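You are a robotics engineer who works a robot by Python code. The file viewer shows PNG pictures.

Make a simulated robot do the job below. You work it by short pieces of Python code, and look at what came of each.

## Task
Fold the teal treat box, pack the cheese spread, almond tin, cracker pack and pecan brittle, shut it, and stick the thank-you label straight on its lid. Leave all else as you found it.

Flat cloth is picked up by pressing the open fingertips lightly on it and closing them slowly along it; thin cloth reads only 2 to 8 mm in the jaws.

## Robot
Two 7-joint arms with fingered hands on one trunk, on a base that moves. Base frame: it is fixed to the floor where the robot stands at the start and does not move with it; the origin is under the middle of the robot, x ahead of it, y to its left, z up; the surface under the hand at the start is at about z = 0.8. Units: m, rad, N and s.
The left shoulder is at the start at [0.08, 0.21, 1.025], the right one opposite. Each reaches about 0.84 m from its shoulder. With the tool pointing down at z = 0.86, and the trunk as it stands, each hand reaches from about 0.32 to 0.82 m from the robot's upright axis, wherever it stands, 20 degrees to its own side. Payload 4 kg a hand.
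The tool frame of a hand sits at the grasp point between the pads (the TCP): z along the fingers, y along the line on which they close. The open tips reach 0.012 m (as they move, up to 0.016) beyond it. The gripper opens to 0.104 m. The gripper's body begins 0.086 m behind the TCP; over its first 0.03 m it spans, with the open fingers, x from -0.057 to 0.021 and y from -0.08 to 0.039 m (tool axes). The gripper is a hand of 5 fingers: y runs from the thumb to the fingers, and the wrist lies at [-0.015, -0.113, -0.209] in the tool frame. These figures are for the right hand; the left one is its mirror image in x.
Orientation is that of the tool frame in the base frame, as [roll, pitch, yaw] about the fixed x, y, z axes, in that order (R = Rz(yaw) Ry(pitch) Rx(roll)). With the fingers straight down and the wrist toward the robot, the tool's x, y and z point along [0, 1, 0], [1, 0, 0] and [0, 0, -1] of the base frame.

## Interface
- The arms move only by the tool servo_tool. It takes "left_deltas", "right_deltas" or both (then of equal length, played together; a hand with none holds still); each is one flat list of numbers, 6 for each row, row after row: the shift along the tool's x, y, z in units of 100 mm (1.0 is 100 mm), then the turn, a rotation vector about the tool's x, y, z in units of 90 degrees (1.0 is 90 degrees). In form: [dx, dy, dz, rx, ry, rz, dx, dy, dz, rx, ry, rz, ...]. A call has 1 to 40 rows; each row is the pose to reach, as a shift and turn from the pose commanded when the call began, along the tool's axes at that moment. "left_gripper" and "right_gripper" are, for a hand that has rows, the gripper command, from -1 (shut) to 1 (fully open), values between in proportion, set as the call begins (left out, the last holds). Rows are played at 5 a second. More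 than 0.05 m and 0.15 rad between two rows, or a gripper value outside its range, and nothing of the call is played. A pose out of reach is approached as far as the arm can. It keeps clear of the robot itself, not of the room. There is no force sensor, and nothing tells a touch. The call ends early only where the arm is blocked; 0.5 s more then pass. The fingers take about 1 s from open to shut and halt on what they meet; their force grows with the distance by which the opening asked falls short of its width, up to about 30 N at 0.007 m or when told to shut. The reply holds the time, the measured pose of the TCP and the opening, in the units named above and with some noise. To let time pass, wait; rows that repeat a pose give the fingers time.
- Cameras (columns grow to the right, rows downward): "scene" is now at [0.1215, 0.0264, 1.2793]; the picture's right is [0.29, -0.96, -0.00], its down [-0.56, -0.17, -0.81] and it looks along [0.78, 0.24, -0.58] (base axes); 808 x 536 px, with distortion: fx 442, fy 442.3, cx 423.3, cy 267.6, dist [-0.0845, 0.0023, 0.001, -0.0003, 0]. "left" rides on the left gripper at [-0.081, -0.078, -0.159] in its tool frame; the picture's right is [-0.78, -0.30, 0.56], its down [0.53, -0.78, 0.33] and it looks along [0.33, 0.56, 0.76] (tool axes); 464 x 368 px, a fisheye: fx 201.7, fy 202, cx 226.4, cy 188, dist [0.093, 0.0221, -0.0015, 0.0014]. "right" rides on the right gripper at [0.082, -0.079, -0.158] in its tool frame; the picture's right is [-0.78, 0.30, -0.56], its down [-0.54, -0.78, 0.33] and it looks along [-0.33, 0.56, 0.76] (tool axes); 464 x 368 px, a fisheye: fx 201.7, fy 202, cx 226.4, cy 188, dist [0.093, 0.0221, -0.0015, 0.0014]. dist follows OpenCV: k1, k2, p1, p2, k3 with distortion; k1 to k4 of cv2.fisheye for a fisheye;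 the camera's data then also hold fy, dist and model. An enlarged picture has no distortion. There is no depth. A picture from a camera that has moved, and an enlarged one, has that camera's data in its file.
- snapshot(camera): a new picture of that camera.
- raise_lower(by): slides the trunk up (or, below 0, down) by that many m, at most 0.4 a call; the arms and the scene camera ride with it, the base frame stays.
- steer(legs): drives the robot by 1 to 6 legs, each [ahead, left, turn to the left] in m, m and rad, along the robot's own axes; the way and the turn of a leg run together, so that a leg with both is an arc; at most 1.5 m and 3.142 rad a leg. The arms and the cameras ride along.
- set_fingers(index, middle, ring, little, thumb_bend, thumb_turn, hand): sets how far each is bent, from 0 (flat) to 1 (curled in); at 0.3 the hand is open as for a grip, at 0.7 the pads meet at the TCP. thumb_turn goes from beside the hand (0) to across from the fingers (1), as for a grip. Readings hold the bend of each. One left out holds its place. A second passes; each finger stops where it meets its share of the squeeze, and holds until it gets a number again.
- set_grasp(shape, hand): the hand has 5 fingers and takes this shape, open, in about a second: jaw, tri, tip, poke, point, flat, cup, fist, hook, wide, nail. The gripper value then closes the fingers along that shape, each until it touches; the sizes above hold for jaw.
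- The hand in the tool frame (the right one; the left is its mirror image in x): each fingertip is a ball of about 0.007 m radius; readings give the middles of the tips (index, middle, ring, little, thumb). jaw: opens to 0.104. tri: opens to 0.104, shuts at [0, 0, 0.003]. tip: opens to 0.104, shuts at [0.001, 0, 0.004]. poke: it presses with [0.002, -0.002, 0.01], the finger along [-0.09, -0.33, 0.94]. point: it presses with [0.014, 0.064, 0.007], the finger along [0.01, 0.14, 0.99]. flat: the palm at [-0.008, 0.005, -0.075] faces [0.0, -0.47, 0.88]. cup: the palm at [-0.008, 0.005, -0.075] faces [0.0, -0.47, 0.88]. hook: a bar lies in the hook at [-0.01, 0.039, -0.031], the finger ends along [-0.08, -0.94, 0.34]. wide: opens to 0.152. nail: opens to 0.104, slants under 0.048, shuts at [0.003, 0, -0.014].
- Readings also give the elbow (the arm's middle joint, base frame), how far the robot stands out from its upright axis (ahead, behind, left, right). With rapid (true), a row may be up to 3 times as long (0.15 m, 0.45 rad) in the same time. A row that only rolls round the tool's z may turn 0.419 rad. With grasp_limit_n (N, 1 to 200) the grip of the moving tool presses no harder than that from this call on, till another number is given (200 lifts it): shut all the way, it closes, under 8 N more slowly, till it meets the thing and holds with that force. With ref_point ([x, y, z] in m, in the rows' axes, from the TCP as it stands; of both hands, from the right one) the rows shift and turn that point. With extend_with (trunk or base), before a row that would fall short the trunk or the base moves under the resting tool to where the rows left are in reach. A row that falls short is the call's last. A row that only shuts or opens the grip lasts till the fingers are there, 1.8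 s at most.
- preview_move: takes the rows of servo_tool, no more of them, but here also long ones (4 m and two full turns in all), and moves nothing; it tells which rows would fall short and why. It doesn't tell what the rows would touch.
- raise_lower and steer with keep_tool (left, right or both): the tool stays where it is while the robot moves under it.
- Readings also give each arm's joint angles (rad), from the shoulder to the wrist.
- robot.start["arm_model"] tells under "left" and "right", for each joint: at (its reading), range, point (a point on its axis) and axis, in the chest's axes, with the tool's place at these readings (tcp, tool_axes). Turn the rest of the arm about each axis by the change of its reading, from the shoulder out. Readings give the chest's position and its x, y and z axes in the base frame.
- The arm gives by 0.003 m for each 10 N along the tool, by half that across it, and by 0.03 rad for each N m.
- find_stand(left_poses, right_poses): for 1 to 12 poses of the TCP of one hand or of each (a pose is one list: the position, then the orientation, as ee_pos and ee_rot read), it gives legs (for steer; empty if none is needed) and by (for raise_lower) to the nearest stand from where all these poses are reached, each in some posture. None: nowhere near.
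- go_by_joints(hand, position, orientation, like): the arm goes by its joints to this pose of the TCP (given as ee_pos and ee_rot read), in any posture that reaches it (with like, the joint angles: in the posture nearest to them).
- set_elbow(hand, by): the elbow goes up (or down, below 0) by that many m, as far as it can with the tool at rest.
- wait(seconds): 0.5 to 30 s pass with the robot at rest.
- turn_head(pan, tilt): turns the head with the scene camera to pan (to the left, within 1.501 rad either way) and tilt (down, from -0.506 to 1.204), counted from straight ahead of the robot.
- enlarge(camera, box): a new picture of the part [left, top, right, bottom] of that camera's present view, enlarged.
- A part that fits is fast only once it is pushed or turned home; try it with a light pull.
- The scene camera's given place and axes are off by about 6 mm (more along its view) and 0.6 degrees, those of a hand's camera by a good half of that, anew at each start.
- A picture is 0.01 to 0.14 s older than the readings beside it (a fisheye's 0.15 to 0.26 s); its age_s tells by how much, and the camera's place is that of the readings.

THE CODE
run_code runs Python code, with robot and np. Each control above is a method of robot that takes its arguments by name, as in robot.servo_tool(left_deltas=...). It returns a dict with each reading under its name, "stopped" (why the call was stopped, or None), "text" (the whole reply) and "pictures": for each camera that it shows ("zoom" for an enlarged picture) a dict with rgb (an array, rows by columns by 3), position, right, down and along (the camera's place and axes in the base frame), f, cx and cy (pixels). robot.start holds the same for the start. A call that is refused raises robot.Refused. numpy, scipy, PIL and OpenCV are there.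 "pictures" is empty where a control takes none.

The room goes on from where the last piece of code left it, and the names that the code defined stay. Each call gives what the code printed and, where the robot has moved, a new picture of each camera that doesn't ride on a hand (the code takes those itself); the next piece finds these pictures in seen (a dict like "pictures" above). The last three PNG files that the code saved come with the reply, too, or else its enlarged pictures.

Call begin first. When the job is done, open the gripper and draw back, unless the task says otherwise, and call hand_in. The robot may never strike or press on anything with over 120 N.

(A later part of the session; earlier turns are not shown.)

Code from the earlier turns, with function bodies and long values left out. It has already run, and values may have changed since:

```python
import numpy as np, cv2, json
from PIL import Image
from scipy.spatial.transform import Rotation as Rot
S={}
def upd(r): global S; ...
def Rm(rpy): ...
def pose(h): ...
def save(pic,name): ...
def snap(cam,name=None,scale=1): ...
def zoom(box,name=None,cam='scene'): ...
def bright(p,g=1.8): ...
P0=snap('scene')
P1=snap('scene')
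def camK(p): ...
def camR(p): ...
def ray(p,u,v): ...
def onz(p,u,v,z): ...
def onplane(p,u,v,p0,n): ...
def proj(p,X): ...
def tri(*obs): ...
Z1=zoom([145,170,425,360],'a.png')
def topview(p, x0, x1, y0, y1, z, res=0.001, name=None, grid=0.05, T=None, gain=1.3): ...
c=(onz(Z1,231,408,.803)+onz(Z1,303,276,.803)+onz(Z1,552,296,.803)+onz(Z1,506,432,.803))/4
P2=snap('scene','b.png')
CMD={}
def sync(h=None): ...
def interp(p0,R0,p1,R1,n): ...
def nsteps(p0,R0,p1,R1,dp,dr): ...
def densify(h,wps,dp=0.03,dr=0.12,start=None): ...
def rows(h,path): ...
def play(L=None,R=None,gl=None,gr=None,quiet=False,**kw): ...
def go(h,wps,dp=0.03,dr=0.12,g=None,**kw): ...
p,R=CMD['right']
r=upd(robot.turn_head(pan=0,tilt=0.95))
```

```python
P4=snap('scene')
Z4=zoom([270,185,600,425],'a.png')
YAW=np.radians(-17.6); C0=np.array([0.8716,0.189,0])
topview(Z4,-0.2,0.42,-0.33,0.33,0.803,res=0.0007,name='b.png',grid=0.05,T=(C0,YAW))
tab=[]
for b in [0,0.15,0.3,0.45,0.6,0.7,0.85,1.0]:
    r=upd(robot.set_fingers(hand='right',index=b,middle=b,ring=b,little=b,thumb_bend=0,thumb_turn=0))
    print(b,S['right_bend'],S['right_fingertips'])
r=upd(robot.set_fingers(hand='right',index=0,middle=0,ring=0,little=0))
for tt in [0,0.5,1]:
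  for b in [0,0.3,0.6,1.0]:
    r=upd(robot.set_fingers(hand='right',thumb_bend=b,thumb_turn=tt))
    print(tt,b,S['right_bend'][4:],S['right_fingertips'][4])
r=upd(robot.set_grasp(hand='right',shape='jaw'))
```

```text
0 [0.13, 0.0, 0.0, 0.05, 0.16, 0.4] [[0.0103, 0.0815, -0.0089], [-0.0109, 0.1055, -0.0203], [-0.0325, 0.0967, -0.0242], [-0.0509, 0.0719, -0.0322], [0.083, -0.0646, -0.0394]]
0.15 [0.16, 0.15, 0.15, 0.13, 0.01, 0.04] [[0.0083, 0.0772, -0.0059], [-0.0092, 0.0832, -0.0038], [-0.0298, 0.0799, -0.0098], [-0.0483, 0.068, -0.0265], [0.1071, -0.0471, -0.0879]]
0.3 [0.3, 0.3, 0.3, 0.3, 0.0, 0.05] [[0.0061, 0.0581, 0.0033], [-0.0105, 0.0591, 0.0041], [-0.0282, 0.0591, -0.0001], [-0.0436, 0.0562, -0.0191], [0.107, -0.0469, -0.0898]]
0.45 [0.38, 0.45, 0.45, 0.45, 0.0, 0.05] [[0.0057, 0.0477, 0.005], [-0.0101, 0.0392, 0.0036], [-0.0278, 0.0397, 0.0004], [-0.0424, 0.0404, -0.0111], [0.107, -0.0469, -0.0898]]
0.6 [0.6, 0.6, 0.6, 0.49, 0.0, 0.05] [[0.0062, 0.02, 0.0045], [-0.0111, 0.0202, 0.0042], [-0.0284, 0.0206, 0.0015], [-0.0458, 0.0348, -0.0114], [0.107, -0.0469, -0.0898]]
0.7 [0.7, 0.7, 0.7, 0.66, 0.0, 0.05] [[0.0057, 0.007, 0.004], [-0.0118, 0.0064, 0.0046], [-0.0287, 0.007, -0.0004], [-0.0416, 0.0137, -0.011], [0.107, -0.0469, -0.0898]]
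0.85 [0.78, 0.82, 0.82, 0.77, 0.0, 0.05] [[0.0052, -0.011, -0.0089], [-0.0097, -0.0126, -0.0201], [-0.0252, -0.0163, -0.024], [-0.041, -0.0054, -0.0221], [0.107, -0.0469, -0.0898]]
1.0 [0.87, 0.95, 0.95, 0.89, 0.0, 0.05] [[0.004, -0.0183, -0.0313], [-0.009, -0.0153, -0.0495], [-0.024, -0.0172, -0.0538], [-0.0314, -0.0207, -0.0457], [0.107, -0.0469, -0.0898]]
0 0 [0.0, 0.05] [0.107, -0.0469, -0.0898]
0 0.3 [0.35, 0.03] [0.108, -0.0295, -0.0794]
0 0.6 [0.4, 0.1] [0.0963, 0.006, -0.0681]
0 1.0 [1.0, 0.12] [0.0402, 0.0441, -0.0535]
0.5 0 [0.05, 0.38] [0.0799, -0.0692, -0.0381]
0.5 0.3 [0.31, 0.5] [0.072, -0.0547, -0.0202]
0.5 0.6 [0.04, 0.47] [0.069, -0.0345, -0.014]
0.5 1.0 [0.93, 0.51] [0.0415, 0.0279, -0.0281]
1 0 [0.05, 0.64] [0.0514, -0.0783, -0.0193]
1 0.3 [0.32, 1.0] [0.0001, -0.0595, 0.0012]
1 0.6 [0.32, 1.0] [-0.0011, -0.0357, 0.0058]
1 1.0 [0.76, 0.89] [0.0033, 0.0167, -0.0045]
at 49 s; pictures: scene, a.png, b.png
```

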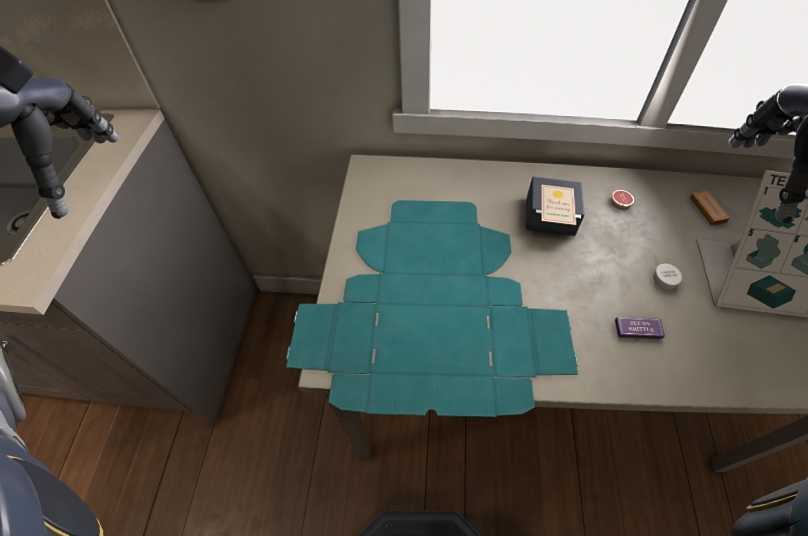

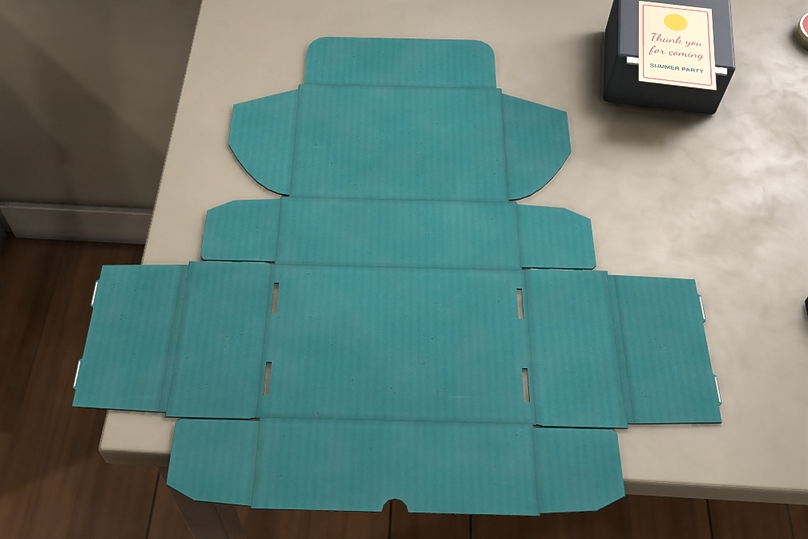

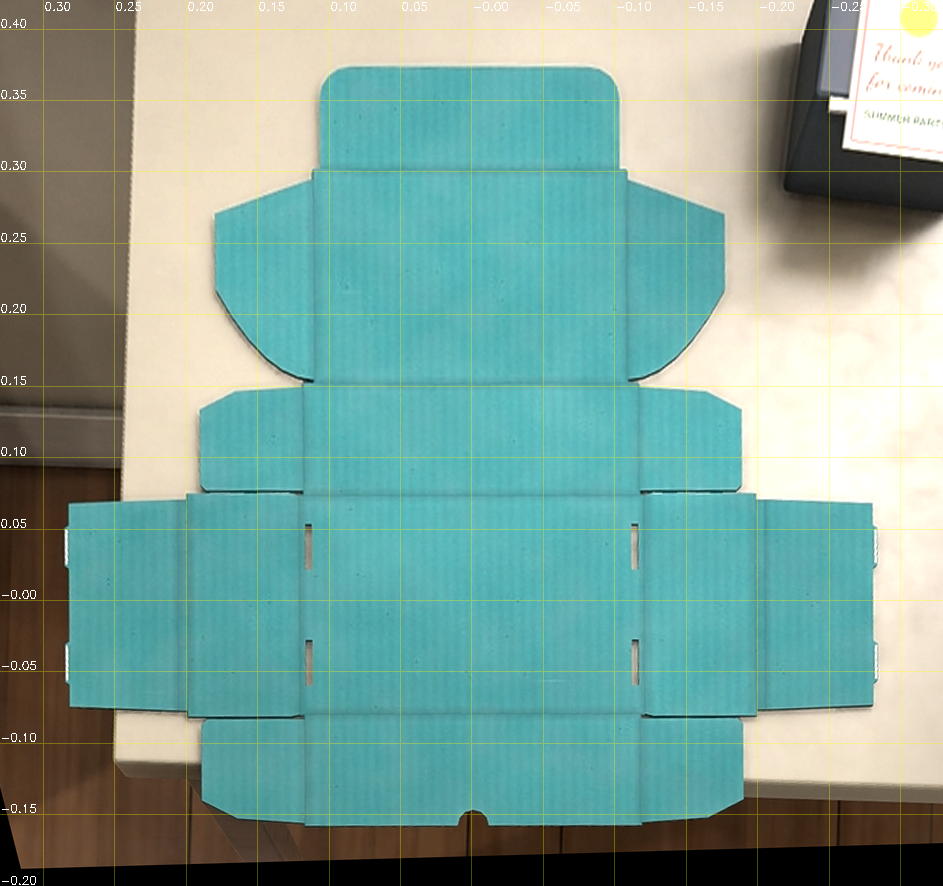

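```python
def Rz(a): return Rot.from_euler('z',a,degrees=True).as_matrix()
def Ry(a): return Rot.from_euler('y',a,degrees=True).as_matrix()
def Rx(a): return Rot.from_euler('x',a,degrees=True).as_matrix()
RW=Rz(-17.6)
def W(u,v=None,z=None):
    q=np.array(u,float) if v is None else np.array([u,v,z],float)
    return C0+RW@q
def toW(p): return RW.T@(np.array(p)-C0)
RD=np.array([[0,1,0],[1,0,0],[0,0,-1.]])
def O(yaw=0,pitch=0,roll=0):
    # tool orientation in base frame. yaw: direction of the tool's y (fingers) left of W's u. pitch>0: fingers tip down/back (hand steeper), roll about the heading
    return RW@Rz(yaw)@Rx(roll)@Ry(pitch)@RD
def wpose(h):
    p,R=pose(h); return toW(p),RW.T@R
def tips(h):
    p,R=pose(h); return np.array([toW(p+R@np.array(t)) for t in S[h+'_fingertips']])
print(wpose('right'),wpose('left'))
go('right',[(W(-0.02,-0.02,1.3),O(70))])
r=upd(robot.turn_head(pan=-0.1,tilt=0.6))
ims=[]
def handpic():
    p=snap('scene'); c=proj(p,pose('right')[0]+pose('right')[1]@np.array([0,-0.02,-0.08]))[0]
    z=zoom([c[0]-200,c[1]-150,c[0]+200,c[1]+150]); return cv2.resize(bright(z,1.8),(600,450))
for sh in ['jaw','poke','point','flat']:
    upd(robot.set_grasp(hand='right',shape=sh)); upd(robot.wait(seconds=1)); print(sh,S['right_bend'],S['right_fingertips']); ims.append(handpic())
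Image.fromarray(np.vstack([np.hstack(ims[:2]),np.hstack(ims[2:])])).save('a.png')
print(S['right_joint angles'])
```

```text
(array([-0.0385, -0.3622,  1.2905]), array([[-0.0264,  0.9996, -0.0046],
       [ 0.9997,  0.0264,  0.0019],
       [ 0.002 , -0.0046, -1.    ]])) (array([-0.0586,  0.3886,  1.2916]), array([[-0.0284,  0.9996, -0.0026],
       [ 0.9996,  0.0284,  0.0009],
       [ 0.001 , -0.0026, -1.    ]]))
right err mm [-0.6 -3.2  0.3] rot deg [-0.3 -0.   0. ] gap 0.1023
jaw [0.31, 0.3, 0.3, 0.31, 0.3, 0.97] [[0.0061, 0.057, 0.0037], [-0.0114, 0.0592, 0.0048], [-0.0274, 0.0602, 0.0003], [-0.0431, 0.0562, -0.0191], [-0.0002, -0.0598, 0.0021]]
poke [0.71, 0.93, 0.95, 0.96, 1.0, 1.0] [[0.0026, 0.0017, 0.0031], [-0.0092, -0.004, -0.0469], [-0.0243, -0.0063, -0.0549], [-0.0376, -0.0081, -0.0619], [0.0059, -0.0027, -0.0412]]
point [0.29, 1.0, 1.0, 1.0, 0.99, 0.87] [[0.0133, 0.0615, 0.0001], [-0.009, -0.0066, -0.0569], [-0.0258, -0.0104, -0.0625], [-0.0372, -0.01, -0.0662], [0.018, 0.0311, -0.0274]]
flat [0.0, 0.0, 0.0, 0.0, 0.7, 0.0] [[0.0111, 0.0959, -0.0247], [-0.0106, 0.1063, -0.0189], [-0.0331, 0.0967, -0.0234], [-0.0555, 0.0766, -0.0364], [0.0425, 0.0558, -0.047]]
[0.518, 1.538, -1.007, 1.529, 1.628, -1.497, -0.182]
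at 63 s; pictures: scene, a.png
```

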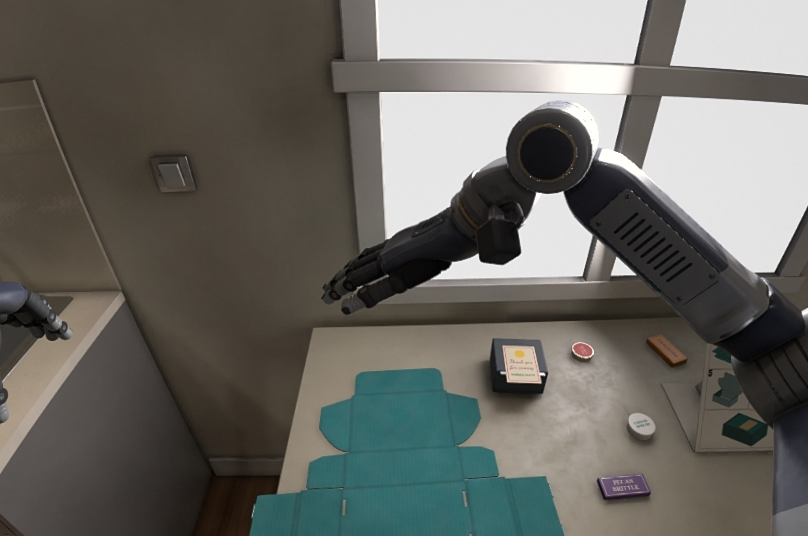

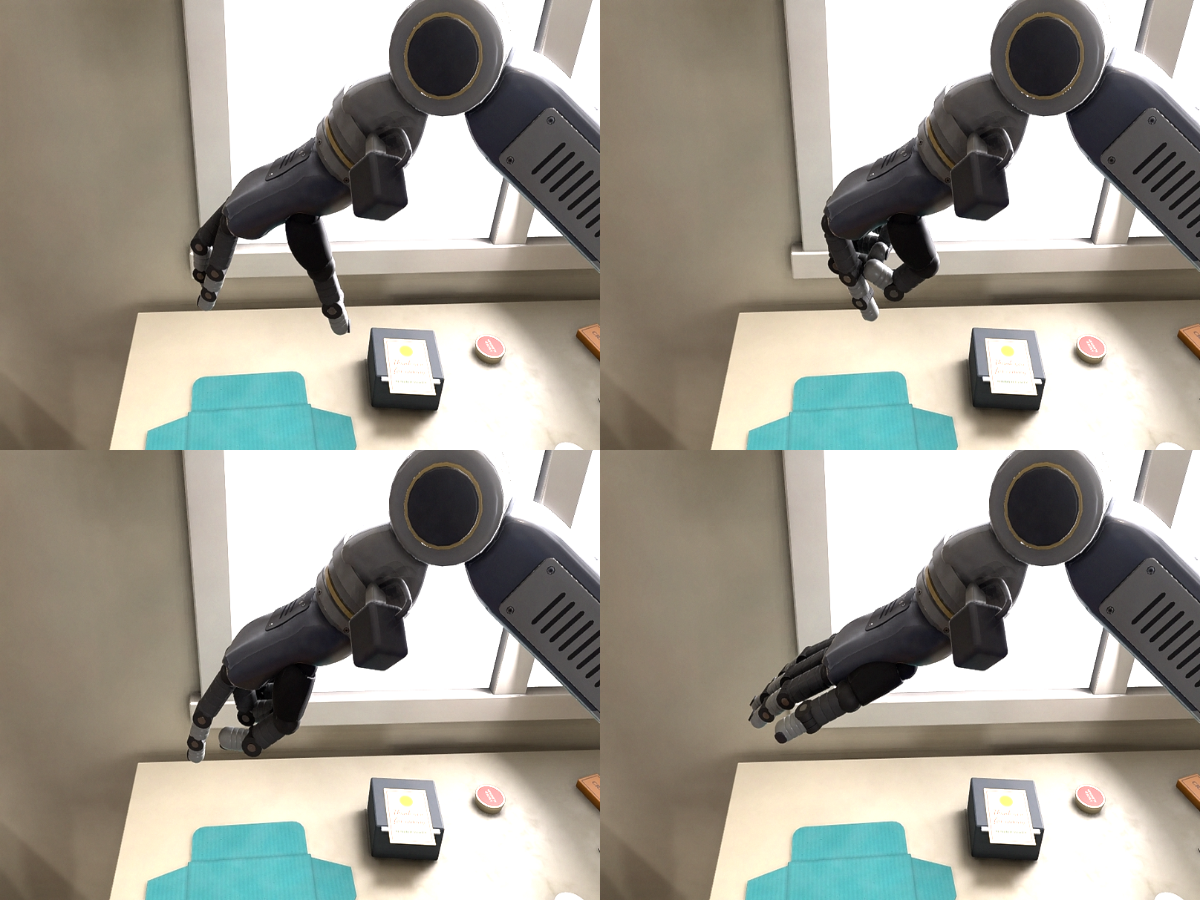

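```python
AM=robot.start['arm_model']
def fk(h,q,full=False):
    m=AM[h]; R=np.eye(3); t=np.zeros(3); pts=[];axs=[]
    for i in range(7):
        a=np.array(m['axis'][i]); a=a/np.linalg.norm(a); c=np.array(m['point'][i])
        pts.append(R@c+t); axs.append(R@a)
        Ri=Rot.from_rotvec(a*(q[i]-m['at'][i])).as_matrix()
        t=R@(c-Ri@c)+t; R=R@Ri
    p=R@np.array(m['tcp'])+t; Q=R@np.array(m['tool_axes']).T
    return (p,Q,np.array(pts),np.array(axs)) if full else (p,Q)
def chest(): return np.array(S['chest position']),np.array(S['chest axes']).T
c,Rc=chest(); p,Q=fk('right',S['right_joint angles']); print(c+Rc@p,S['right_ee_pos'], c+Rc.T@p); print(Rc, S['robot x, y, heading'])
def sideview(h,xpl=0.008):
    p,R=pose(h); P=snap('scene'); c=proj(P,p+R@np.array([0,0.0,-0.06]))[0]
    z=zoom([max(0,c[0]-190),max(0,c[1]-150),min(808,c[0]+190),min(536,c[1]+150)])
    res=0.0005; ys=np.arange(0.13,-0.13,-res); zs=np.arange(-0.19,0.03,res); Y,Z=np.meshgrid(ys,zs)
    pts=p+np.stack([np.full(Y.size,xpl),Y.ravel(),Z.ravel()],1)@R.T
    uv=proj(z,pts).astype(np.float32).reshape(Y.shape+(2,))
    im=cv2.remap(bright(z,2.2),uv[...,0],uv[...,1],cv2.INTER_CUBIC); ov=im.copy()
    for y in np.arange(-0.12,0.13,0.02):
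        cc=int((0.13-y)/res); cv2.line(ov,(cc,0),(cc,999),(255,0,0),1); cv2.putText(im,'%d'%round(y*1000),(cc,10),0,0.35,(255,0,0),1)
    for zz in np.arange(-0.18,0.03,0.02):
        cc=int((zz+0.19)/res); cv2.line(ov,(0,cc),(999,cc),(255,0,0),1); cv2.putText(im,'%d'%round(zz*1000),(0,cc),0,0.35,(255,0,0),1)
    im=cv2.addWeighted(ov,0.3,im,0.7,0)
    for t in S[h+'_fingertips']: cv2.circle(im,(int((0.13-t[1])/res),int((t[2]+0.19)/res)),3,(0,255,0),-1)
    return im
go('right',[(W(-0.0,0.0,1.42),O(90)@Ry(0))])
print(S['right_joint angles'])
p,R=pose('right'); P=snap('scene'); print(R.T@(P['position']-p))
```

```text
[0.8446 0.1747 1.3028] [0.8463, 0.1732, 1.301] [0.8673 0.4414 1.3054]
[[ 0.961   0.2764  0.0028]
 [-0.2764  0.9611 -0.0001]
 [-0.0027 -0.0007  1.    ]] [0.3878, 0.348, -0.276]
right err mm [-0.8 -1.9 -0.8] rot deg [-0.1 -0.1 -0. ] gap 0.0
[0.255, 1.805, -0.869, 0.981, 1.819, -1.775, -0.599]
[ 0.3804  0.0009 -0.2135]
at 64 s; pictures: scene
```

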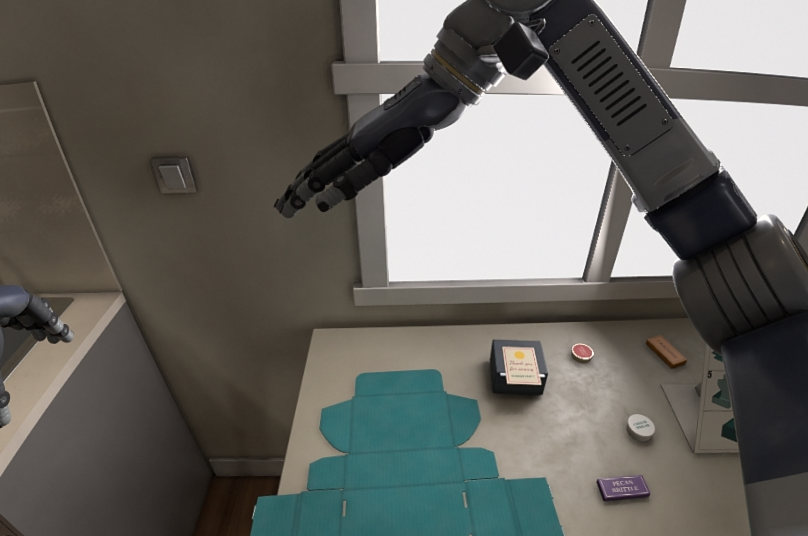

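```python
go('right',[(W(-0.0,0.0,1.42),O(90,0,-15))])
p,R=pose('right'); P=snap('scene'); print(R.T@(P['position']-p))
def fingers(h,n=2,**k):
    upd(robot.set_fingers(hand=h,**k))
    for i in range(n-1): upd(robot.wait(seconds=1))
def shape(h,s):
    upd(robot.set_grasp(hand=h,shape=s)); upd(robot.wait(seconds=0.7))
def grip(h,g,n=6,**kw):
    return play(L=[CMD[h]]*n,gl=g,quiet=True,**kw) if h=='left' else play(R=[CMD[h]]*n,gr=g,quiet=True,**kw)
ims=[]
def rec(n):
    print(n,S['right_bend'],S['right_fingertips']); ims.append(sideview('right'))
rec('flat')
shape('right','jaw'); rec('jaw')
grip('right',-1); rec('shut')
shape('right','nail'); grip('right',-0.5); rec('nail')
Image.fromarray(np.vstack([np.hstack(ims[:2]),np.hstack(ims[2:])])).save('a.png')
ims=[]
shape('right','jaw')
fingers('right',3,index=0,middle=1,ring=1,little=1,thumb_bend=1,thumb_turn=1); rec('pt')
fingers('right',3,index=0.15,middle=0.15,ring=0.15,little=0.15,thumb_bend=0.7,thumb_turn=0); rec('p2')
shape('right','hook'); upd(robot.wait(seconds=1)); rec('hook')
shape('right','wide'); upd(robot.wait(seconds=1)); rec('wide')
Image.fromarray(np.vstack([np.hstack(ims[:2]),np.hstack(ims[2:])])).save('b.png')
```

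```text
right err mm [-1.4 -1.1 -0.3] rot deg [-0.1 -0.3 -0.1] gap 0.0
[ 0.311  -0.0007 -0.3051]
flat [0.0, 0.0, 0.0, 0.0, 0.7, 0.0] [[0.0111, 0.0959, -0.0247], [-0.0106, 0.1063, -0.0189], [-0.0331, 0.0967, -0.0234], [-0.0555, 0.0766, -0.0364], [0.0399, 0.0564, -0.0469]]
jaw [0.3, 0.3, 0.3, 0.31, 0.3, 0.97] [[0.006, 0.0581, 0.0027], [-0.0107, 0.0601, 0.004], [-0.0281, 0.0594, 0.0012], [-0.0425, 0.0558, -0.0197], [0.0, -0.0598, 0.0022]]
shut [0.7, 0.71, 0.71, 0.46, 0.74, 1.0] [[0.0072, 0.0036, 0.004], [-0.0092, 0.0024, 0.0024], [-0.0269, 0.0038, -0.0003], [-0.0426, 0.0389, -0.0117], [0.0002, -0.0002, 0.0002]]
nail [0.71, 0.93, 0.95, 0.96, 0.5, 1.0] [[0.0023, 0.0195, -0.0143], [-0.0092, -0.0041, -0.0472], [-0.0253, -0.0071, -0.0547], [-0.0376, -0.0079, -0.0604], [0.0015, -0.0211, -0.0155]]
pt [0.0, 0.99, 0.95, 0.9, 1.0, 0.93] [[0.0112, 0.0963, -0.0239], [-0.01, -0.0097, -0.0569], [-0.0242, -0.0169, -0.0545], [-0.0328, -0.0206, -0.0467], [0.0117, 0.0374, -0.0333]]
p2 [0.15, 0.24, 0.22, 0.14, 0.79, 0.23] [[0.0086, 0.0791, -0.0083], [-0.0118, 0.0701, -0.0009], [-0.03, 0.0714, -0.0058], [-0.0483, 0.067, -0.0269], [0.089, 0.0122, -0.0536]]
hook [0.59, 0.52, 0.58, 0.67, 0.78, 0.13] [[0.0078, 0.0333, -0.0162], [-0.0105, 0.0364, -0.0112], [-0.028, 0.0311, -0.0157], [-0.0456, 0.0206, -0.0301], [0.0492, 0.0485, -0.0427]]
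wide [0.14, 0.16, 0.12, 0.0, 0.0, 1.0] [[0.0057, 0.0822, -0.0142], [-0.011, 0.0827, -0.014], [-0.0285, 0.084, -0.0171], [-0.0454, 0.0779, -0.0379], [-0.0003, -0.0828, -0.0141]]
at 92 s; pictures: scene, a.png, b.png
```

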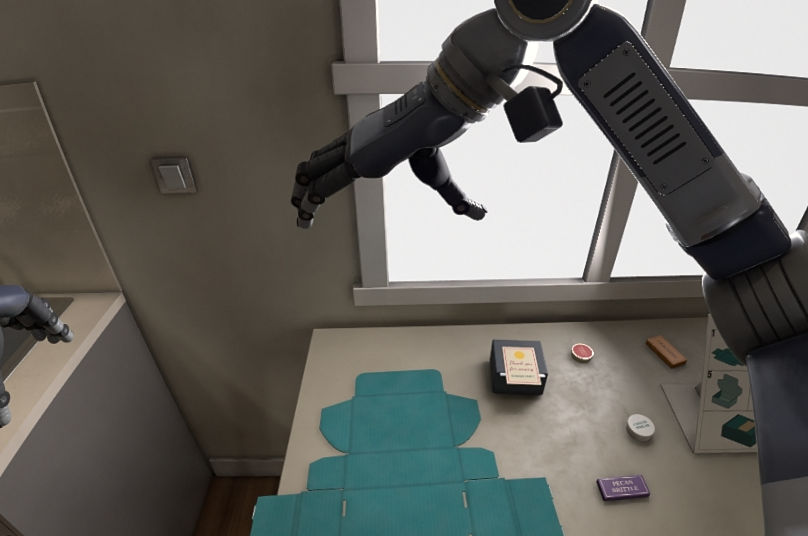

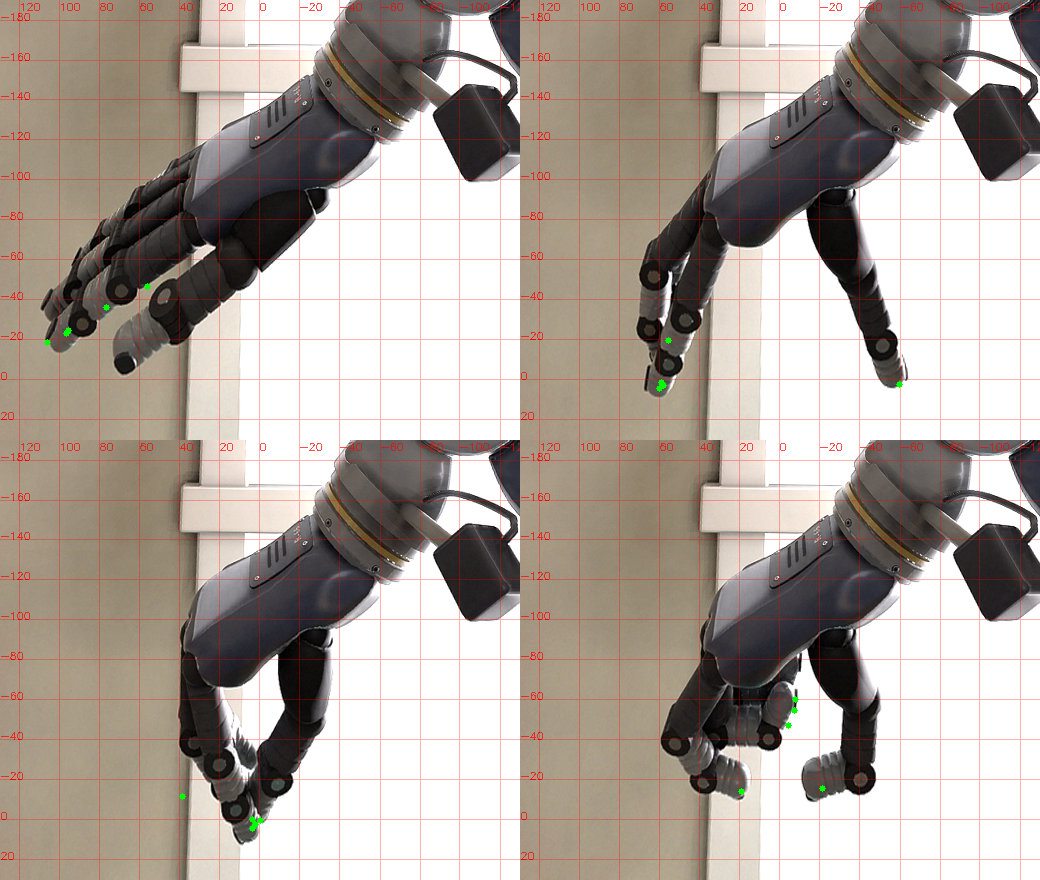

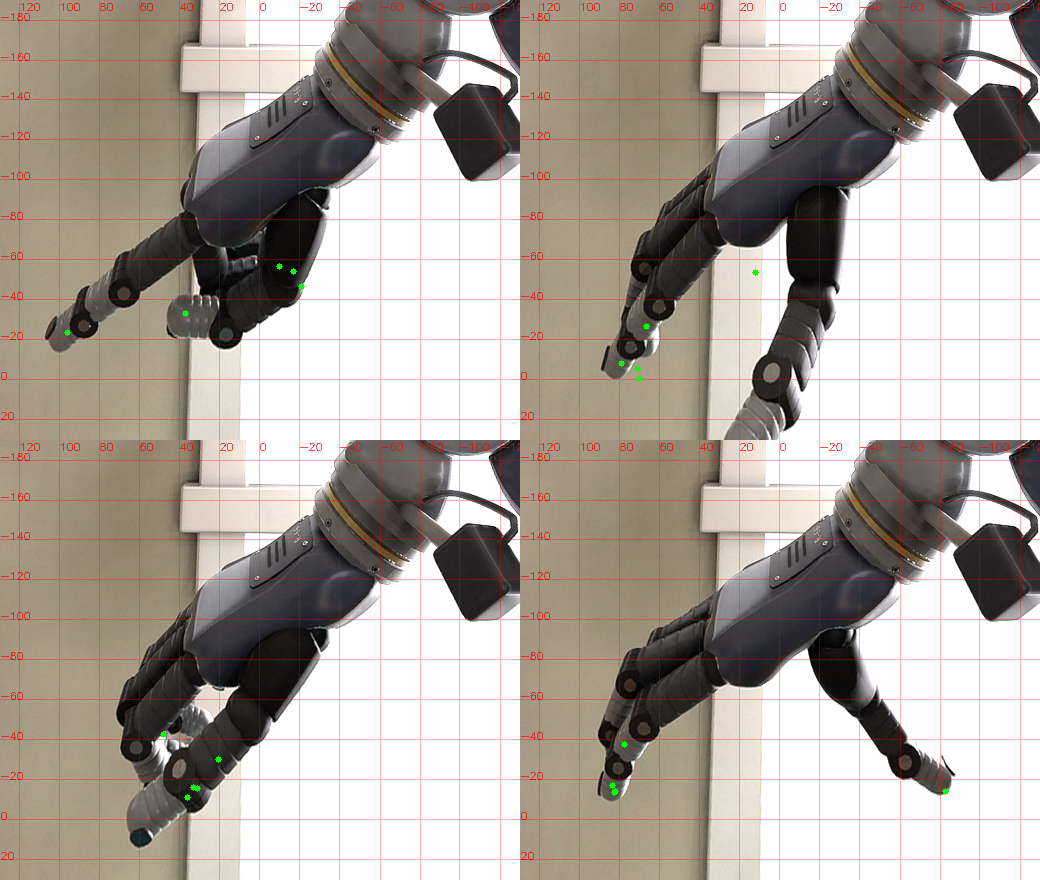

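```python
from scipy.optimize import least_squares
def ik(h,p,R,q0=None,ch=None,w=0.02):
    c,Rc=ch or chest(); pt=Rc.T@(np.array(p)-c); Rt=Rc.T@R
    rg=np.array(AM[h]['range']); lo,hi=rg[:,0]+0.03,rg[:,1]-0.03
    q=np.clip(np.array(q0 if q0 is not None else S[h+'_joint angles'],float),lo,hi)
    mid=np.array([0.9,1.2,-0.7,1.4,1.0,-1.0,0])
    for it in range(60):
        P,Q,pts,axs=fk(h,q,True)
        e=np.r_[pt-P,0.3*Rot.from_matrix(Rt@Q.T).as_rotvec()]
        J=np.vstack([np.cross(axs,P-pts).T,0.3*axs.T])
        act=np.ones(7,bool)
        for _ in range(3):
            Ja=J*act; Jp=Ja.T@np.linalg.inv(Ja@Ja.T+1e-4*np.eye(6))
            dq=Jp@e+(np.eye(7)*act-Jp@Ja)@((mid-q)*w*(it<40))
            bad=((q+dq<lo)|(q+dq>hi))&act&((q<=lo+1e-6)|(q>=hi-1e-6))
            if not bad.any(): break
            act&=~bad
        n=np.abs(dq).max()
        if n>0.3: dq*=0.3/n
        q=np.clip(q+dq,lo,hi)
        if it>=40 and np.linalg.norm(e)<1e-4: break
    P,Q,pts,axs=fk(h,q,True)
    err=np.linalg.norm(pt-P)+0.3*np.linalg.norm(Rot.from_matrix(Rt@Q.T).as_rotvec())
    return q,err,(pts@Rc.T+c)
def preview(L=None,R=None):
    a={}
    paths={k:list(v) for k,v in (('left',L),('right',R)) if v}
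    n=max(len(v) for v in paths.values())
    for k in paths:
        P=paths[k]+[paths[k][-1]]*(n-len(paths[k]))
        idx=np.unique(np.linspace(0,n-1,min(n,40)).round().astype(int)); a[k+'_deltas']=rows(k,[P[i] for i in idx])
    r=robot.preview_move(**a); return r['text']
shape('right','jaw')
go('right',[(W(-0.08,-0.25,1.25),O(30))])
go('left',[(W(-0.08,0.3,1.25),O(-30))])
r=upd(robot.raise_lower(by=-0.15)); sync()
r=upd(robot.turn_head(pan=0,tilt=0.9))
print(wpose('left')[0],wpose('right')[0],S['chest position'])
print(preview(L=[(W(0,0.08,0.82),O(-45))],R=[(W(0,-0.08,0.82),O(45))]))
print(preview(L=[(W(0,0.06,0.82),O(-90))],R=[(W(0,-0.06,0.82),O(90))]))
print(ik('right',W(0,-0.06,0.82),O(90))[:2])
```

```text
right err mm [ 3.4  0.1 -2.7] rot deg [-0.2  0.  -0. ] gap 0.096
left err mm [-1.4  3.1 -0.9] rot deg [-0.2  0.2 -0. ] gap 0.1037
[-0.0817  0.3014  1.098 ] [-0.0779 -0.2484  1.0984] [0.3905, 0.3457, 1.2269]
every row is in reach
left fingertips at the last pose, as now bent (base frame): [[0.919, 0.212, 0.816], [0.934, 0.219, 0.815], [0.95, 0.226, 0.819], [0.962, 0.235, 0.838], [0.87, 0.319, 0.817]]
right fingertips at the last pose, as now bent (base frame): [[0.897, 0.146, 0.817], [0.906, 0.131, 0.816], [0.914, 0.117, 0.82], [0.918, 0.101, 0.838], [0.796, 0.087, 0.817]]
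every row is in reach
left fingertips at the last pose, as now bent (base frame): [[0.868, 0.194, 0.816], [0.884, 0.188, 0.815], [0.9, 0.181, 0.819], [0.915, 0.18, 0.838], [0.909, 0.303, 0.817]]
right fingertips at the last pose, as now bent (base frame): [[0.866, 0.19, 0.817], [0.883, 0.185, 0.816], [0.898, 0.182, 0.82], [0.912, 0.173, 0.838], [0.836, 0.077, 0.818]]
(array([ 0.5513,  0.8462, -1.2082,  1.1529,  1.3646, -1.2557, -1.1737]), np.float64(2.22934180755175e-07))
at 105 s; pictures: scene
```

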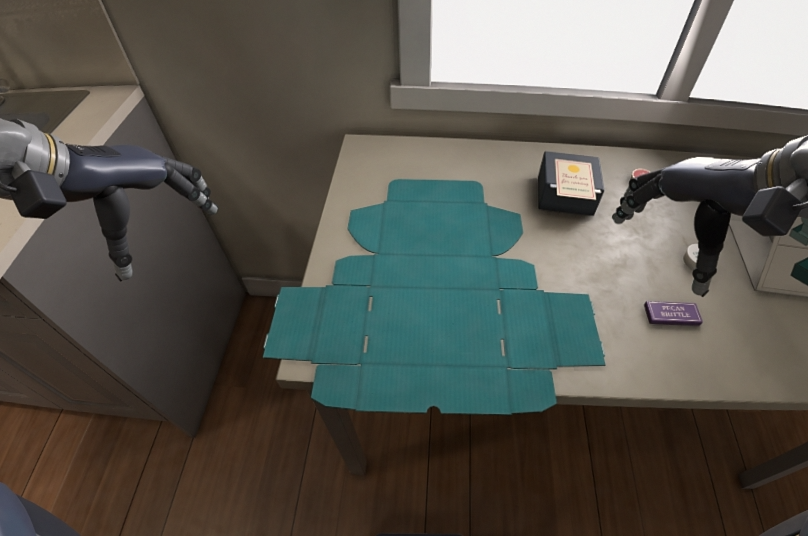

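```python
go('right',[(W(0.0,-0.03,0.95),O(75)),(W(0.0,-0.03,0.835),O(75))])
for z in np.arange(0.826,0.8075,-0.002):
    go('right',[(W(0.0,-0.03,z),O(75))],quiet=True); upd(robot.wait(seconds=0.5))
    p,R=pose('right'); t=tips('right'); er=np.degrees(Rot.from_matrix(R@CMD['right'][1].T).as_rotvec())
    print(round(z,3),p[2].round(4),t[:,2],er.round(1),S['right_bend'])
    if p[2]-z>0.0035: break
snap('right','a.png',2)
```

```text
right err mm [ 1.2  1.8 -1.7] rot deg [ 0.1 -0.2 -0.2] gap 0.096
0.826 0.824 [0.8205 0.8202 0.8247 0.8421 0.8222] [ 0.1 -0.2 -0.2] [0.32, 0.3, 0.3, 0.32, 0.33, 0.97]
0.824 0.8239 [0.8204 0.8201 0.8246 0.842  0.8221] [ 0.1 -0.2 -0.1] [0.32, 0.3, 0.3, 0.32, 0.33, 0.97]
0.822 0.8215 [0.818  0.8177 0.8222 0.8396 0.8197] [ 0.1 -0.2 -0.1] [0.32, 0.3, 0.3, 0.32, 0.33, 0.97]
0.82 0.82 [0.8165 0.8162 0.8207 0.8381 0.8182] [ 0.1 -0.2 -0.1] [0.32, 0.3, 0.3, 0.32, 0.33, 0.97]
0.818 0.818 [0.8145 0.8142 0.8187 0.8361 0.8162] [ 0.1 -0.2 -0.1] [0.32, 0.3, 0.3, 0.32, 0.33, 0.97]
0.816 0.8165 [0.813  0.8127 0.8172 0.8346 0.8147] [ 0.1 -0.2 -0.1] [0.32, 0.3, 0.3, 0.32, 0.33, 0.97]
0.814 0.8145 [0.8112 0.8107 0.8154 0.8329 0.8126] [ 0.1 -0.4 -0.1] [0.32, 0.3, 0.3, 0.32, 0.33, 0.97]
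0.812 0.8144 [0.8114 0.8115 0.8157 0.8332 0.8121] [ 0.4 -0.6 -0. ] [0.32, 0.3, 0.3, 0.32, 0.33, 0.97]
0.81 0.8134 [0.811  0.8112 0.8153 0.8341 0.8101] [ 0.9 -0.9 -0.1] [0.32, 0.3, 0.3, 0.31, 0.3, 0.97]
0.808 0.813 [0.8107 0.8109 0.815  0.8338 0.8095] [ 0.9 -0.9 -0.1] [0.32, 0.3, 0.3, 0.31, 0.33, 0.97]
at 127 s; pictures: scene, a.png
```

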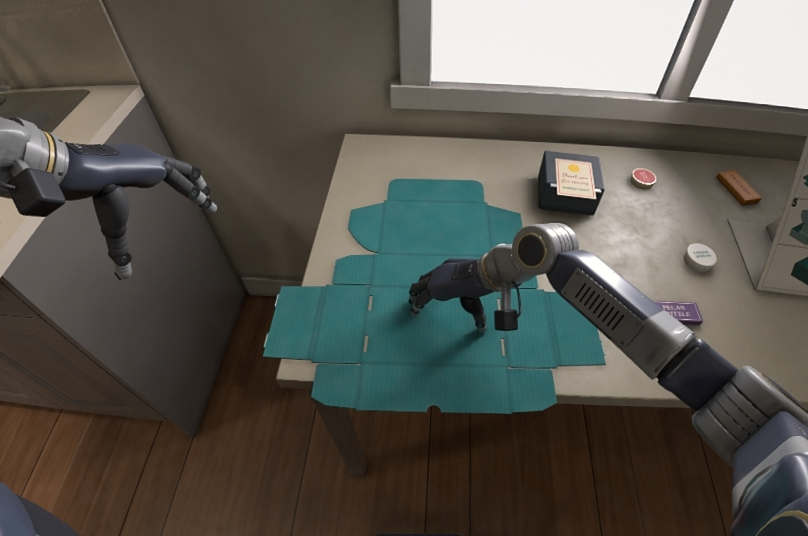

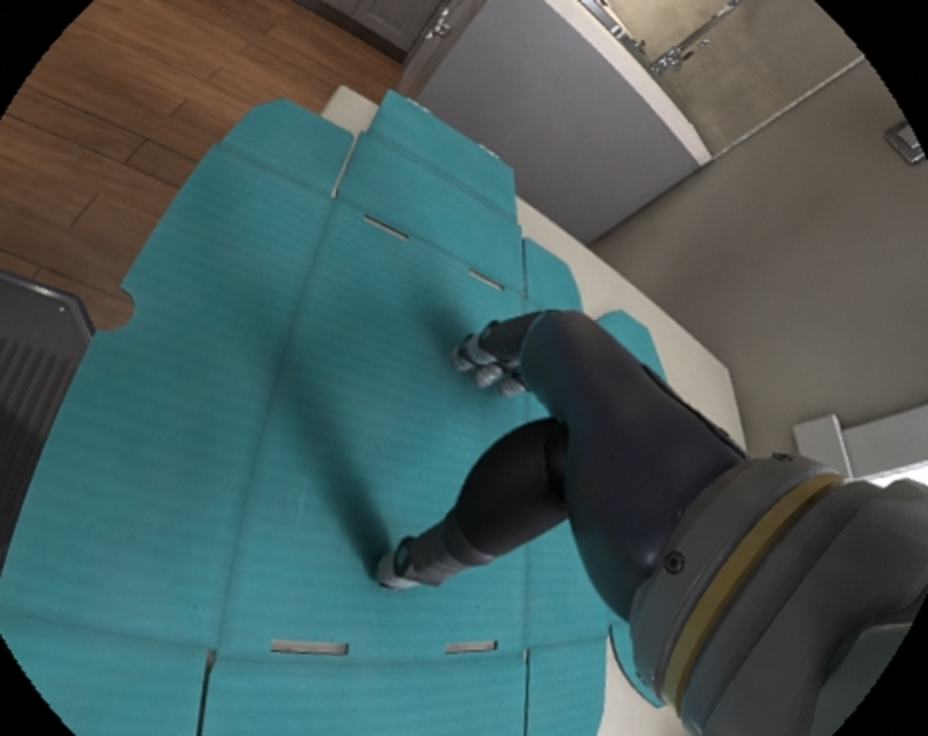

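```python
go('right',[(W(0.0,-0.03,0.810),O(75))])
A_=0.0767;B_=0.1185;H_=0.0783;ZB=0.8015
def T4(R=np.eye(3),t=(0,0,0)):
    M=np.eye(4);M[:3,:3]=R;M[:3,3]=t;return M
def hinge(p,ax,a):
    R=Rot.from_rotvec(np.array(ax,float)*np.radians(a)).as_matrix(); p=np.array(p,float); return T4(R,p-R@p)
BX=dict(u=-0.002,v=0.0,yaw=0.0,F=0,B=0,lid=0,flap=0,eFL=0,eFR=0,eBL=0,eBR=0,sL=0,sR=0,aL=0,aR=0,bL=0,bR=0,wL=0,wR=0)
def boxT(b):
    T={}; T['base']=T4(Rz(b['yaw']),(b['u'],b['v'],b.get('z',ZB)))
    T['F']=T['base']@hinge((-A_,0,0),(0,1,0),b['F']); T['B']=T['base']@hinge((A_,0,0),(0,-1,0),b['B'])
    T['lid']=T['B']@hinge((0.155,0,0),(0,-1,0),b['lid']); T['flap']=T['lid']@hinge((0.304,0,0),(0,-1,0),b['flap'])
    for n,s in(('L',1),('R',-1)):
        T['eF'+n]=T['F']@hinge((0,s*0.1165,0),(s,0,0),b['eF'+n]); T['eB'+n]=T['B']@hinge((0,s*0.1165,0),(s,0,0),b['eB'+n])
        T['s'+n]=T['base']@hinge((0,s*B_,0),(s,0,0),b['s'+n]); T['a'+n]=T['s'+n]@hinge((0,s*0.200,0),(s,0,0),b['a'+n]); T['b'+n]=T['a'+n]@hinge((0,s*0.2065,0),(s,0,0),b['b'+n])
        T['w'+n]=T['lid']@hinge((0,s*0.109,0),(s,0,0),b['w'+n])
    return T
def rect(u0,u1,v0,v1): return [(u0,v0),(u1,v0),(u1,v1),(u0,v1)]
PG={'base':rect(-A_,A_,-B_,B_),'F':rect(-0.155,-A_,-0.1175,0.1175),'B':rect(A_,0.155,-0.1175,0.1175),'lid':rect(0.155,0.304,-0.110,0.110),
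    'flap':[(0.304,-0.105),(0.36,-0.105),(0.372,-0.099),(0.377,-0.088),(0.377,0.088),(0.372,0.099),(0.36,0.105),(0.304,0.105)]}
for n,s in(('L',1),('R',-1)):
    ear=[(0.080,0.1165),(0.080,0.190),(0.137,0.190),(0.149,0.166),(0.153,0.1165)]
    PG['eB'+n]=[(u,s*v) for u,v in ear]; PG['eF'+n]=[(-u,s*v) for u,v in ear]
    PG['s'+n]=rect(-0.078,0.078,s*B_,s*0.2); PG['a'+n]=rect(-0.074,0.074,s*0.2,s*0.2065); PG['b'+n]=[(-0.074,s*0.2065),(0.074,s*0.2065),(0.071,s*0.283),(-0.071,s*0.283)]
    PG['w'+n]=[(u,s*v) for u,v in [(0.157,0.109),(0.159,0.125),(0.178,0.152),(0.22,0.179),(0.273,0.179),(0.297,0.109)]]
def bp(b,k,u,v,w=0): return (boxT(b)[k]@np.array([u,v,w,1.]))[:3]
def Wn(X): return np.atleast_2d(X)@RW.T+C0
def drawbox(p,b,im=None,sc=1,col=(255,255,0),only=None):
    im=np.ascontiguousarray(bright(p,1.4)) if im is None else im
    if sc!=1 and im.shape[1]==p['rgb'].shape[1]: im=cv2.resize(im,None,fx=sc,fy=sc,interpolation=cv2.INTER_CUBIC)
    T=boxT(b)
    for k,pg in PG.items():
        if only and k not in only: continue
        P=np.array([(T[k]@np.array([u,v,0.0015,1]))[:3] for u,v in pg+pg[:1]])
        P=np.vstack([np.linspace(P[i],P[i+1],6) for i in range(len(P)-1)])
        uv=(proj(p,Wn(P))+0.5)*sc-0.5
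        cv2.polylines(im,[np.clip(uv*16,-1e6,1e6).astype(np.int32)],False,col,1,cv2.LINE_AA,4)
    return im
MCP=np.array([[0.007,0.028,-0.074],[-0.011,0.031,-0.077],[-0.028,0.028,-0.078],[-0.043,0.022,-0.083]])
def handsph(h,tp=None):
    tp=np.array(tp if tp is not None else S[h+'_fingertips'],float).copy()
    if h=='left': tp[:,0]*=-1
    out=[]
    def seg(a,b,r0,r1,nm,n=6):
        for s in np.linspace(0,1,n): out.append((np.array(a)*(1-s)+np.array(b)*s,r0*(1-s)+r1*s,nm))
    for i,(l1,l2) in enumerate([(0.047,0.039),(0.052,0.044),(0.049,0.042),(0.04,0.036)]):
        d=tp[i]-MCP[i]; L=np.linalg.norm(d)
        if L<0.06: l2*=0.85
        e=d/L; n=np.array([0,e[2],-e[1]]); n/=np.linalg.norm(n)
        a=np.clip((L*L+l1*l1-l2*l2)/(2*L),-l1,l1) if L<l1+l2 else L*l1/(l1+l2); hh=np.sqrt(max(0,l1*l1-a*a)) if L<l1+l2 else 0
        pip=MCP[i]+e*a+n*hh; nm='imrl'[i]
        seg(MCP[i],pip,0.009,0.008,nm); seg(pip,tp[i],0.008,0.007,nm)
    b=np.array([0.005,-0.024,-0.092]); d=tp[4]-b; L=np.linalg.norm(d); e=d/L
    n=np.array([0,-0.8,0.6]); n=n-e*(n@e); n/=np.linalg.norm(n); hh=np.sqrt(max(0,0.053**2-(L/2)**2))
    mid=b+d*0.55+n*hh*0.9; seg(b,mid,0.014,0.011,'t'); seg(mid,tp[4],0.010,0.008,'t')
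    for x in (0.006,-0.016,-0.04):
        seg((x,0.02,-0.083),(-0.015+(x+0.015)*0.7,-0.035,-0.118),0.016,0.021,'palm')
    seg((-0.015,-0.052,-0.142),(-0.015,-0.113,-0.209),0.032,0.046,'wrist')
    out.append((np.array([0.085,-0.086,-0.166]),0.028,'cam'))
    P=np.array([o[0] for o in out]); 
    if h=='left': P[:,0]*=-1
    return P,np.array([o[1] for o in out]),np.array([o[2] for o in out])
def polydist(P2,pg):
    pg=np.array(pg); a=pg; b=np.roll(pg,-1,0); ab=b-a
    t=np.clip(((P2[:,None]-a)*ab).sum(-1)/(ab*ab).sum(-1),0,1); d=np.linalg.norm(P2[:,None]-a-t[...,None]*ab,axis=-1).min(1)
    cr=ab[:,0]*(P2[:,None,1]-a[:,1])-ab[:,1]*(P2[:,None,0]-a[:,0]); ins=(cr>=0).all(1)|(cr<=0).all(1)
    return np.where(ins,0,d)
def tabledist(X):
    q=(X-np.array([-0.111,0.250,0]))@Rz(-2.0)
    lo=np.array([0,-1.31,0.765]);hi=np.array([0.655,0,0.8]); d=np.maximum(lo-q,q-hi)
    return np.linalg.norm(np.maximum(d,0),axis=1)+np.minimum(d.max(1),0)
def worldsph(h,ps,tp=None):
    P,r,nm=handsph(h,tp); X=(ps[0]+P@ps[1].T-C0)@RW; return X,r,nm
def clear(h,ps,b,tp=None,thr=0.008,other=None):
    X,r,nm=worldsph(h,ps,tp); T=boxT(b); res={}
    for k,pg in PG.items():
        q=(X-T[k][:3,3])@T[k][:3,:3]; d=np.hypot(polydist(q[:,:2],pg),q[:,2])-r-0.0015
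        for n in set(nm[d<thr]): res[str(n)+'-'+k]=round(float(d[nm==n].min())*1000)
    d=tabledist(X)-r
    for n in set(nm[d<thr]): res[str(n)+'-table']=round(float(d[nm==n].min())*1000)
    if other is not None:
        Y,s,mm=other; D=np.linalg.norm(X[:,None]-Y,axis=-1)-r[:,None]-s; i,j=np.unravel_index(D.argmin(),D.shape)
        if D.min()<0.03: res['%s-other.%s'%(nm[i],mm[j])]=round(float(D.min())*1000)
    return res
def drawhand(p,h,im,ps=None,tp=None,sc=1):
    X,r,nm=worldsph(h,ps or pose(h),tp); Xw=Wn(X); uv=proj(p,Xw)*sc; dist=np.linalg.norm(Xw-p['position'],axis=1)
    for (u,v),rr,dd in zip(uv,r,dist): cv2.circle(im,(int(u),int(v)),int(rr*p['f']*sc/dd),(255,0,0),1)
    return im
z=zoom([240,160,640,430]); im=drawbox(z,BX); drawhand(z,'right',im); Image.fromarray(im).save('a.png')
pr=snap('right'); Image.fromarray(drawbox(pr,BX,sc=2)).save('b.png')
fingers('left',3,index=0,middle=1,ring=1,little=1,thumb_bend=0.7,thumb_turn=0)
print(S['left_fingertips'],S['left_bend'])
```

```text
right err mm [0.9 1.8 3.3] rot deg [ 1.1 -0.7  0. ] gap 0.0951
[[-0.0119, 0.096, -0.0252], [0.0103, -0.0075, -0.0573], [0.0238, -0.0109, -0.0621], [0.0328, -0.018, -0.0548], [-0.0877, 0.0165, -0.0584]] [0.0, 1.0, 1.0, 0.93, 0.8, 0.07]
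at 134 s; pictures: scene, a.png, b.png
```

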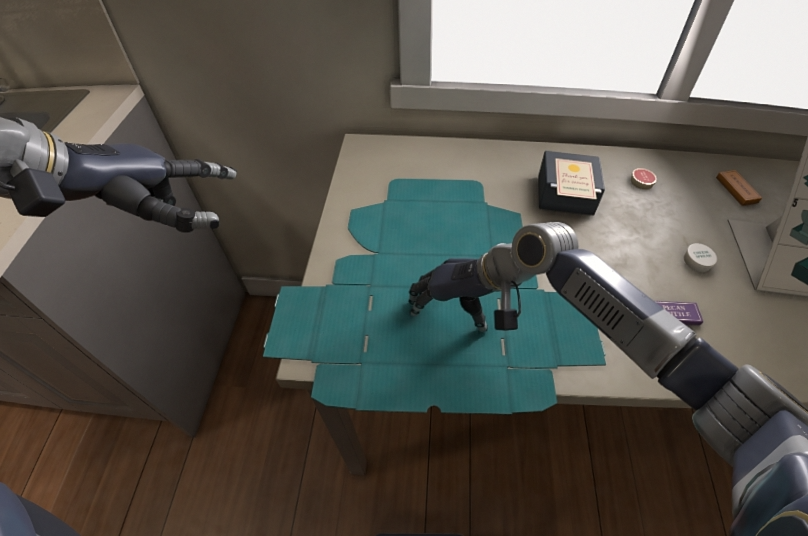

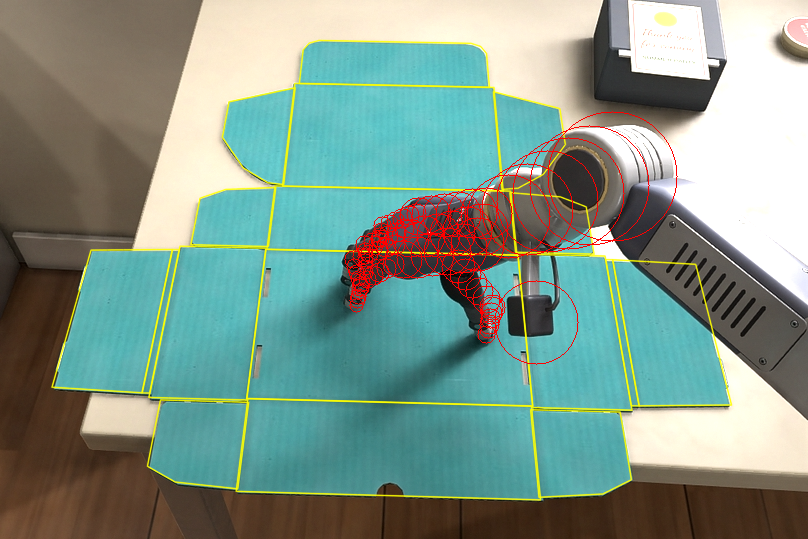

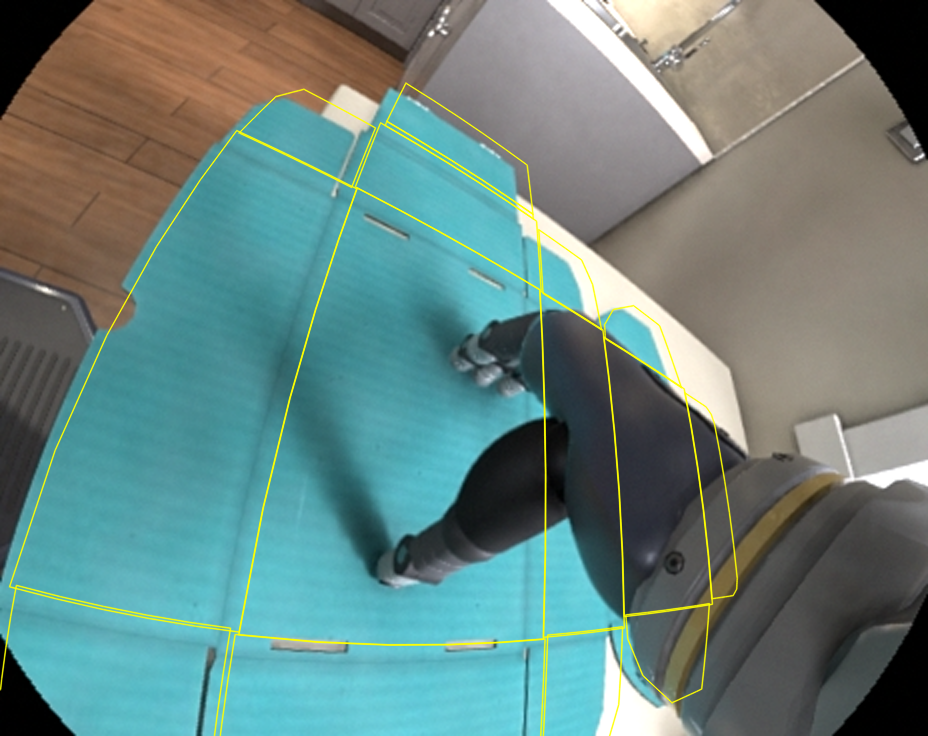

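```python
go('right',[(W(0.0,-0.03,0.88),O(75))])
CAL=[]
def tealmask(rgb):
    f=rgb.astype(float); return (np.minimum(f[...,1],f[...,2]*1.15)-f[...,0])/(f.sum(-1)/3+10)
SL=np.array([[s*0.0405-0.002,t*0.1145,0.803] for s in(-1,1) for t in(-1,1)])
def calshot(h):
    upd(robot.wait(seconds=0.8)); p=snap(h); CAL.append((h,p)); return p
for (u,v,z,y,pi,ro) in [(0.0,-0.03,0.88,75,0,0),(0.06,-0.08,0.92,100,0,0),(0.0,-0.13,0.93,60,15,0),(-0.04,-0.12,0.93,10,10,0),(-0.05,-0.08,0.92,-20,15,0),(0.04,-0.08,1.0,40,25,-15),(0.0,-0.1,0.96,50,0,20)]:
    go('right',[(W(u,v,z),O(y,pi,ro))],quiet=True); calshot('right')
go('right',[(W(-0.08,-0.28,1.05),O(30))])
for (u,v,z,y,pi,ro) in [(0.0,0.03,0.88,-75,0,0),(0.06,0.08,0.92,-100,0,0),(0.0,0.13,0.93,-60,15,0),(-0.04,0.12,0.93,-10,10,0),(-0.05,0.08,0.92,20,15,0),(0.04,0.08,1.0,-40,25,15),(0.0,0.1,0.96,-50,0,-20)]:
    go('left',[(W(u,v,z),O(y,pi,ro))],quiet=True); calshot('left')
go('left',[(W(-0.08,0.33,1.05),O(-30))])
for pan,tilt in [(0.5,0.9),(-0.5,0.9),(0,0.55),(0,1.15),(0,0.9)]:
    upd(robot.turn_head(pan=pan,tilt=tilt)); calshot('scene')
CAL+= [('scene',P0),('scene',P1),('scene',P2),('scene',P4)]
ims=[]
for h,p in CAL[:14]:
    im=p['rgb'].copy()
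    for u,v in proj(p,Wn(SL)): cv2.circle(im,(int(u),int(v)),6,(255,0,0),1)
    ims.append(cv2.resize(im,(348,276)))
ims+=[ims[0]*0]*2
Image.fromarray(np.vstack([np.hstack(ims[i*4:i*4+4]) for i in range(4)])).save('a.png')
```

```text
right err mm [ 1.5  1.  -1.1] rot deg [ 0.1 -0.2 -0.1] gap 0.1011
right err mm [ 0.5 -1.6  0.2] rot deg [ 0.1 -0.3  0.1] gap 0.1011
left err mm [ 2.2 -0.  -3.2] rot deg [ 0.1 -0.2 -0.3] gap 0.105
at 188 s; pictures: scene, a.png
```

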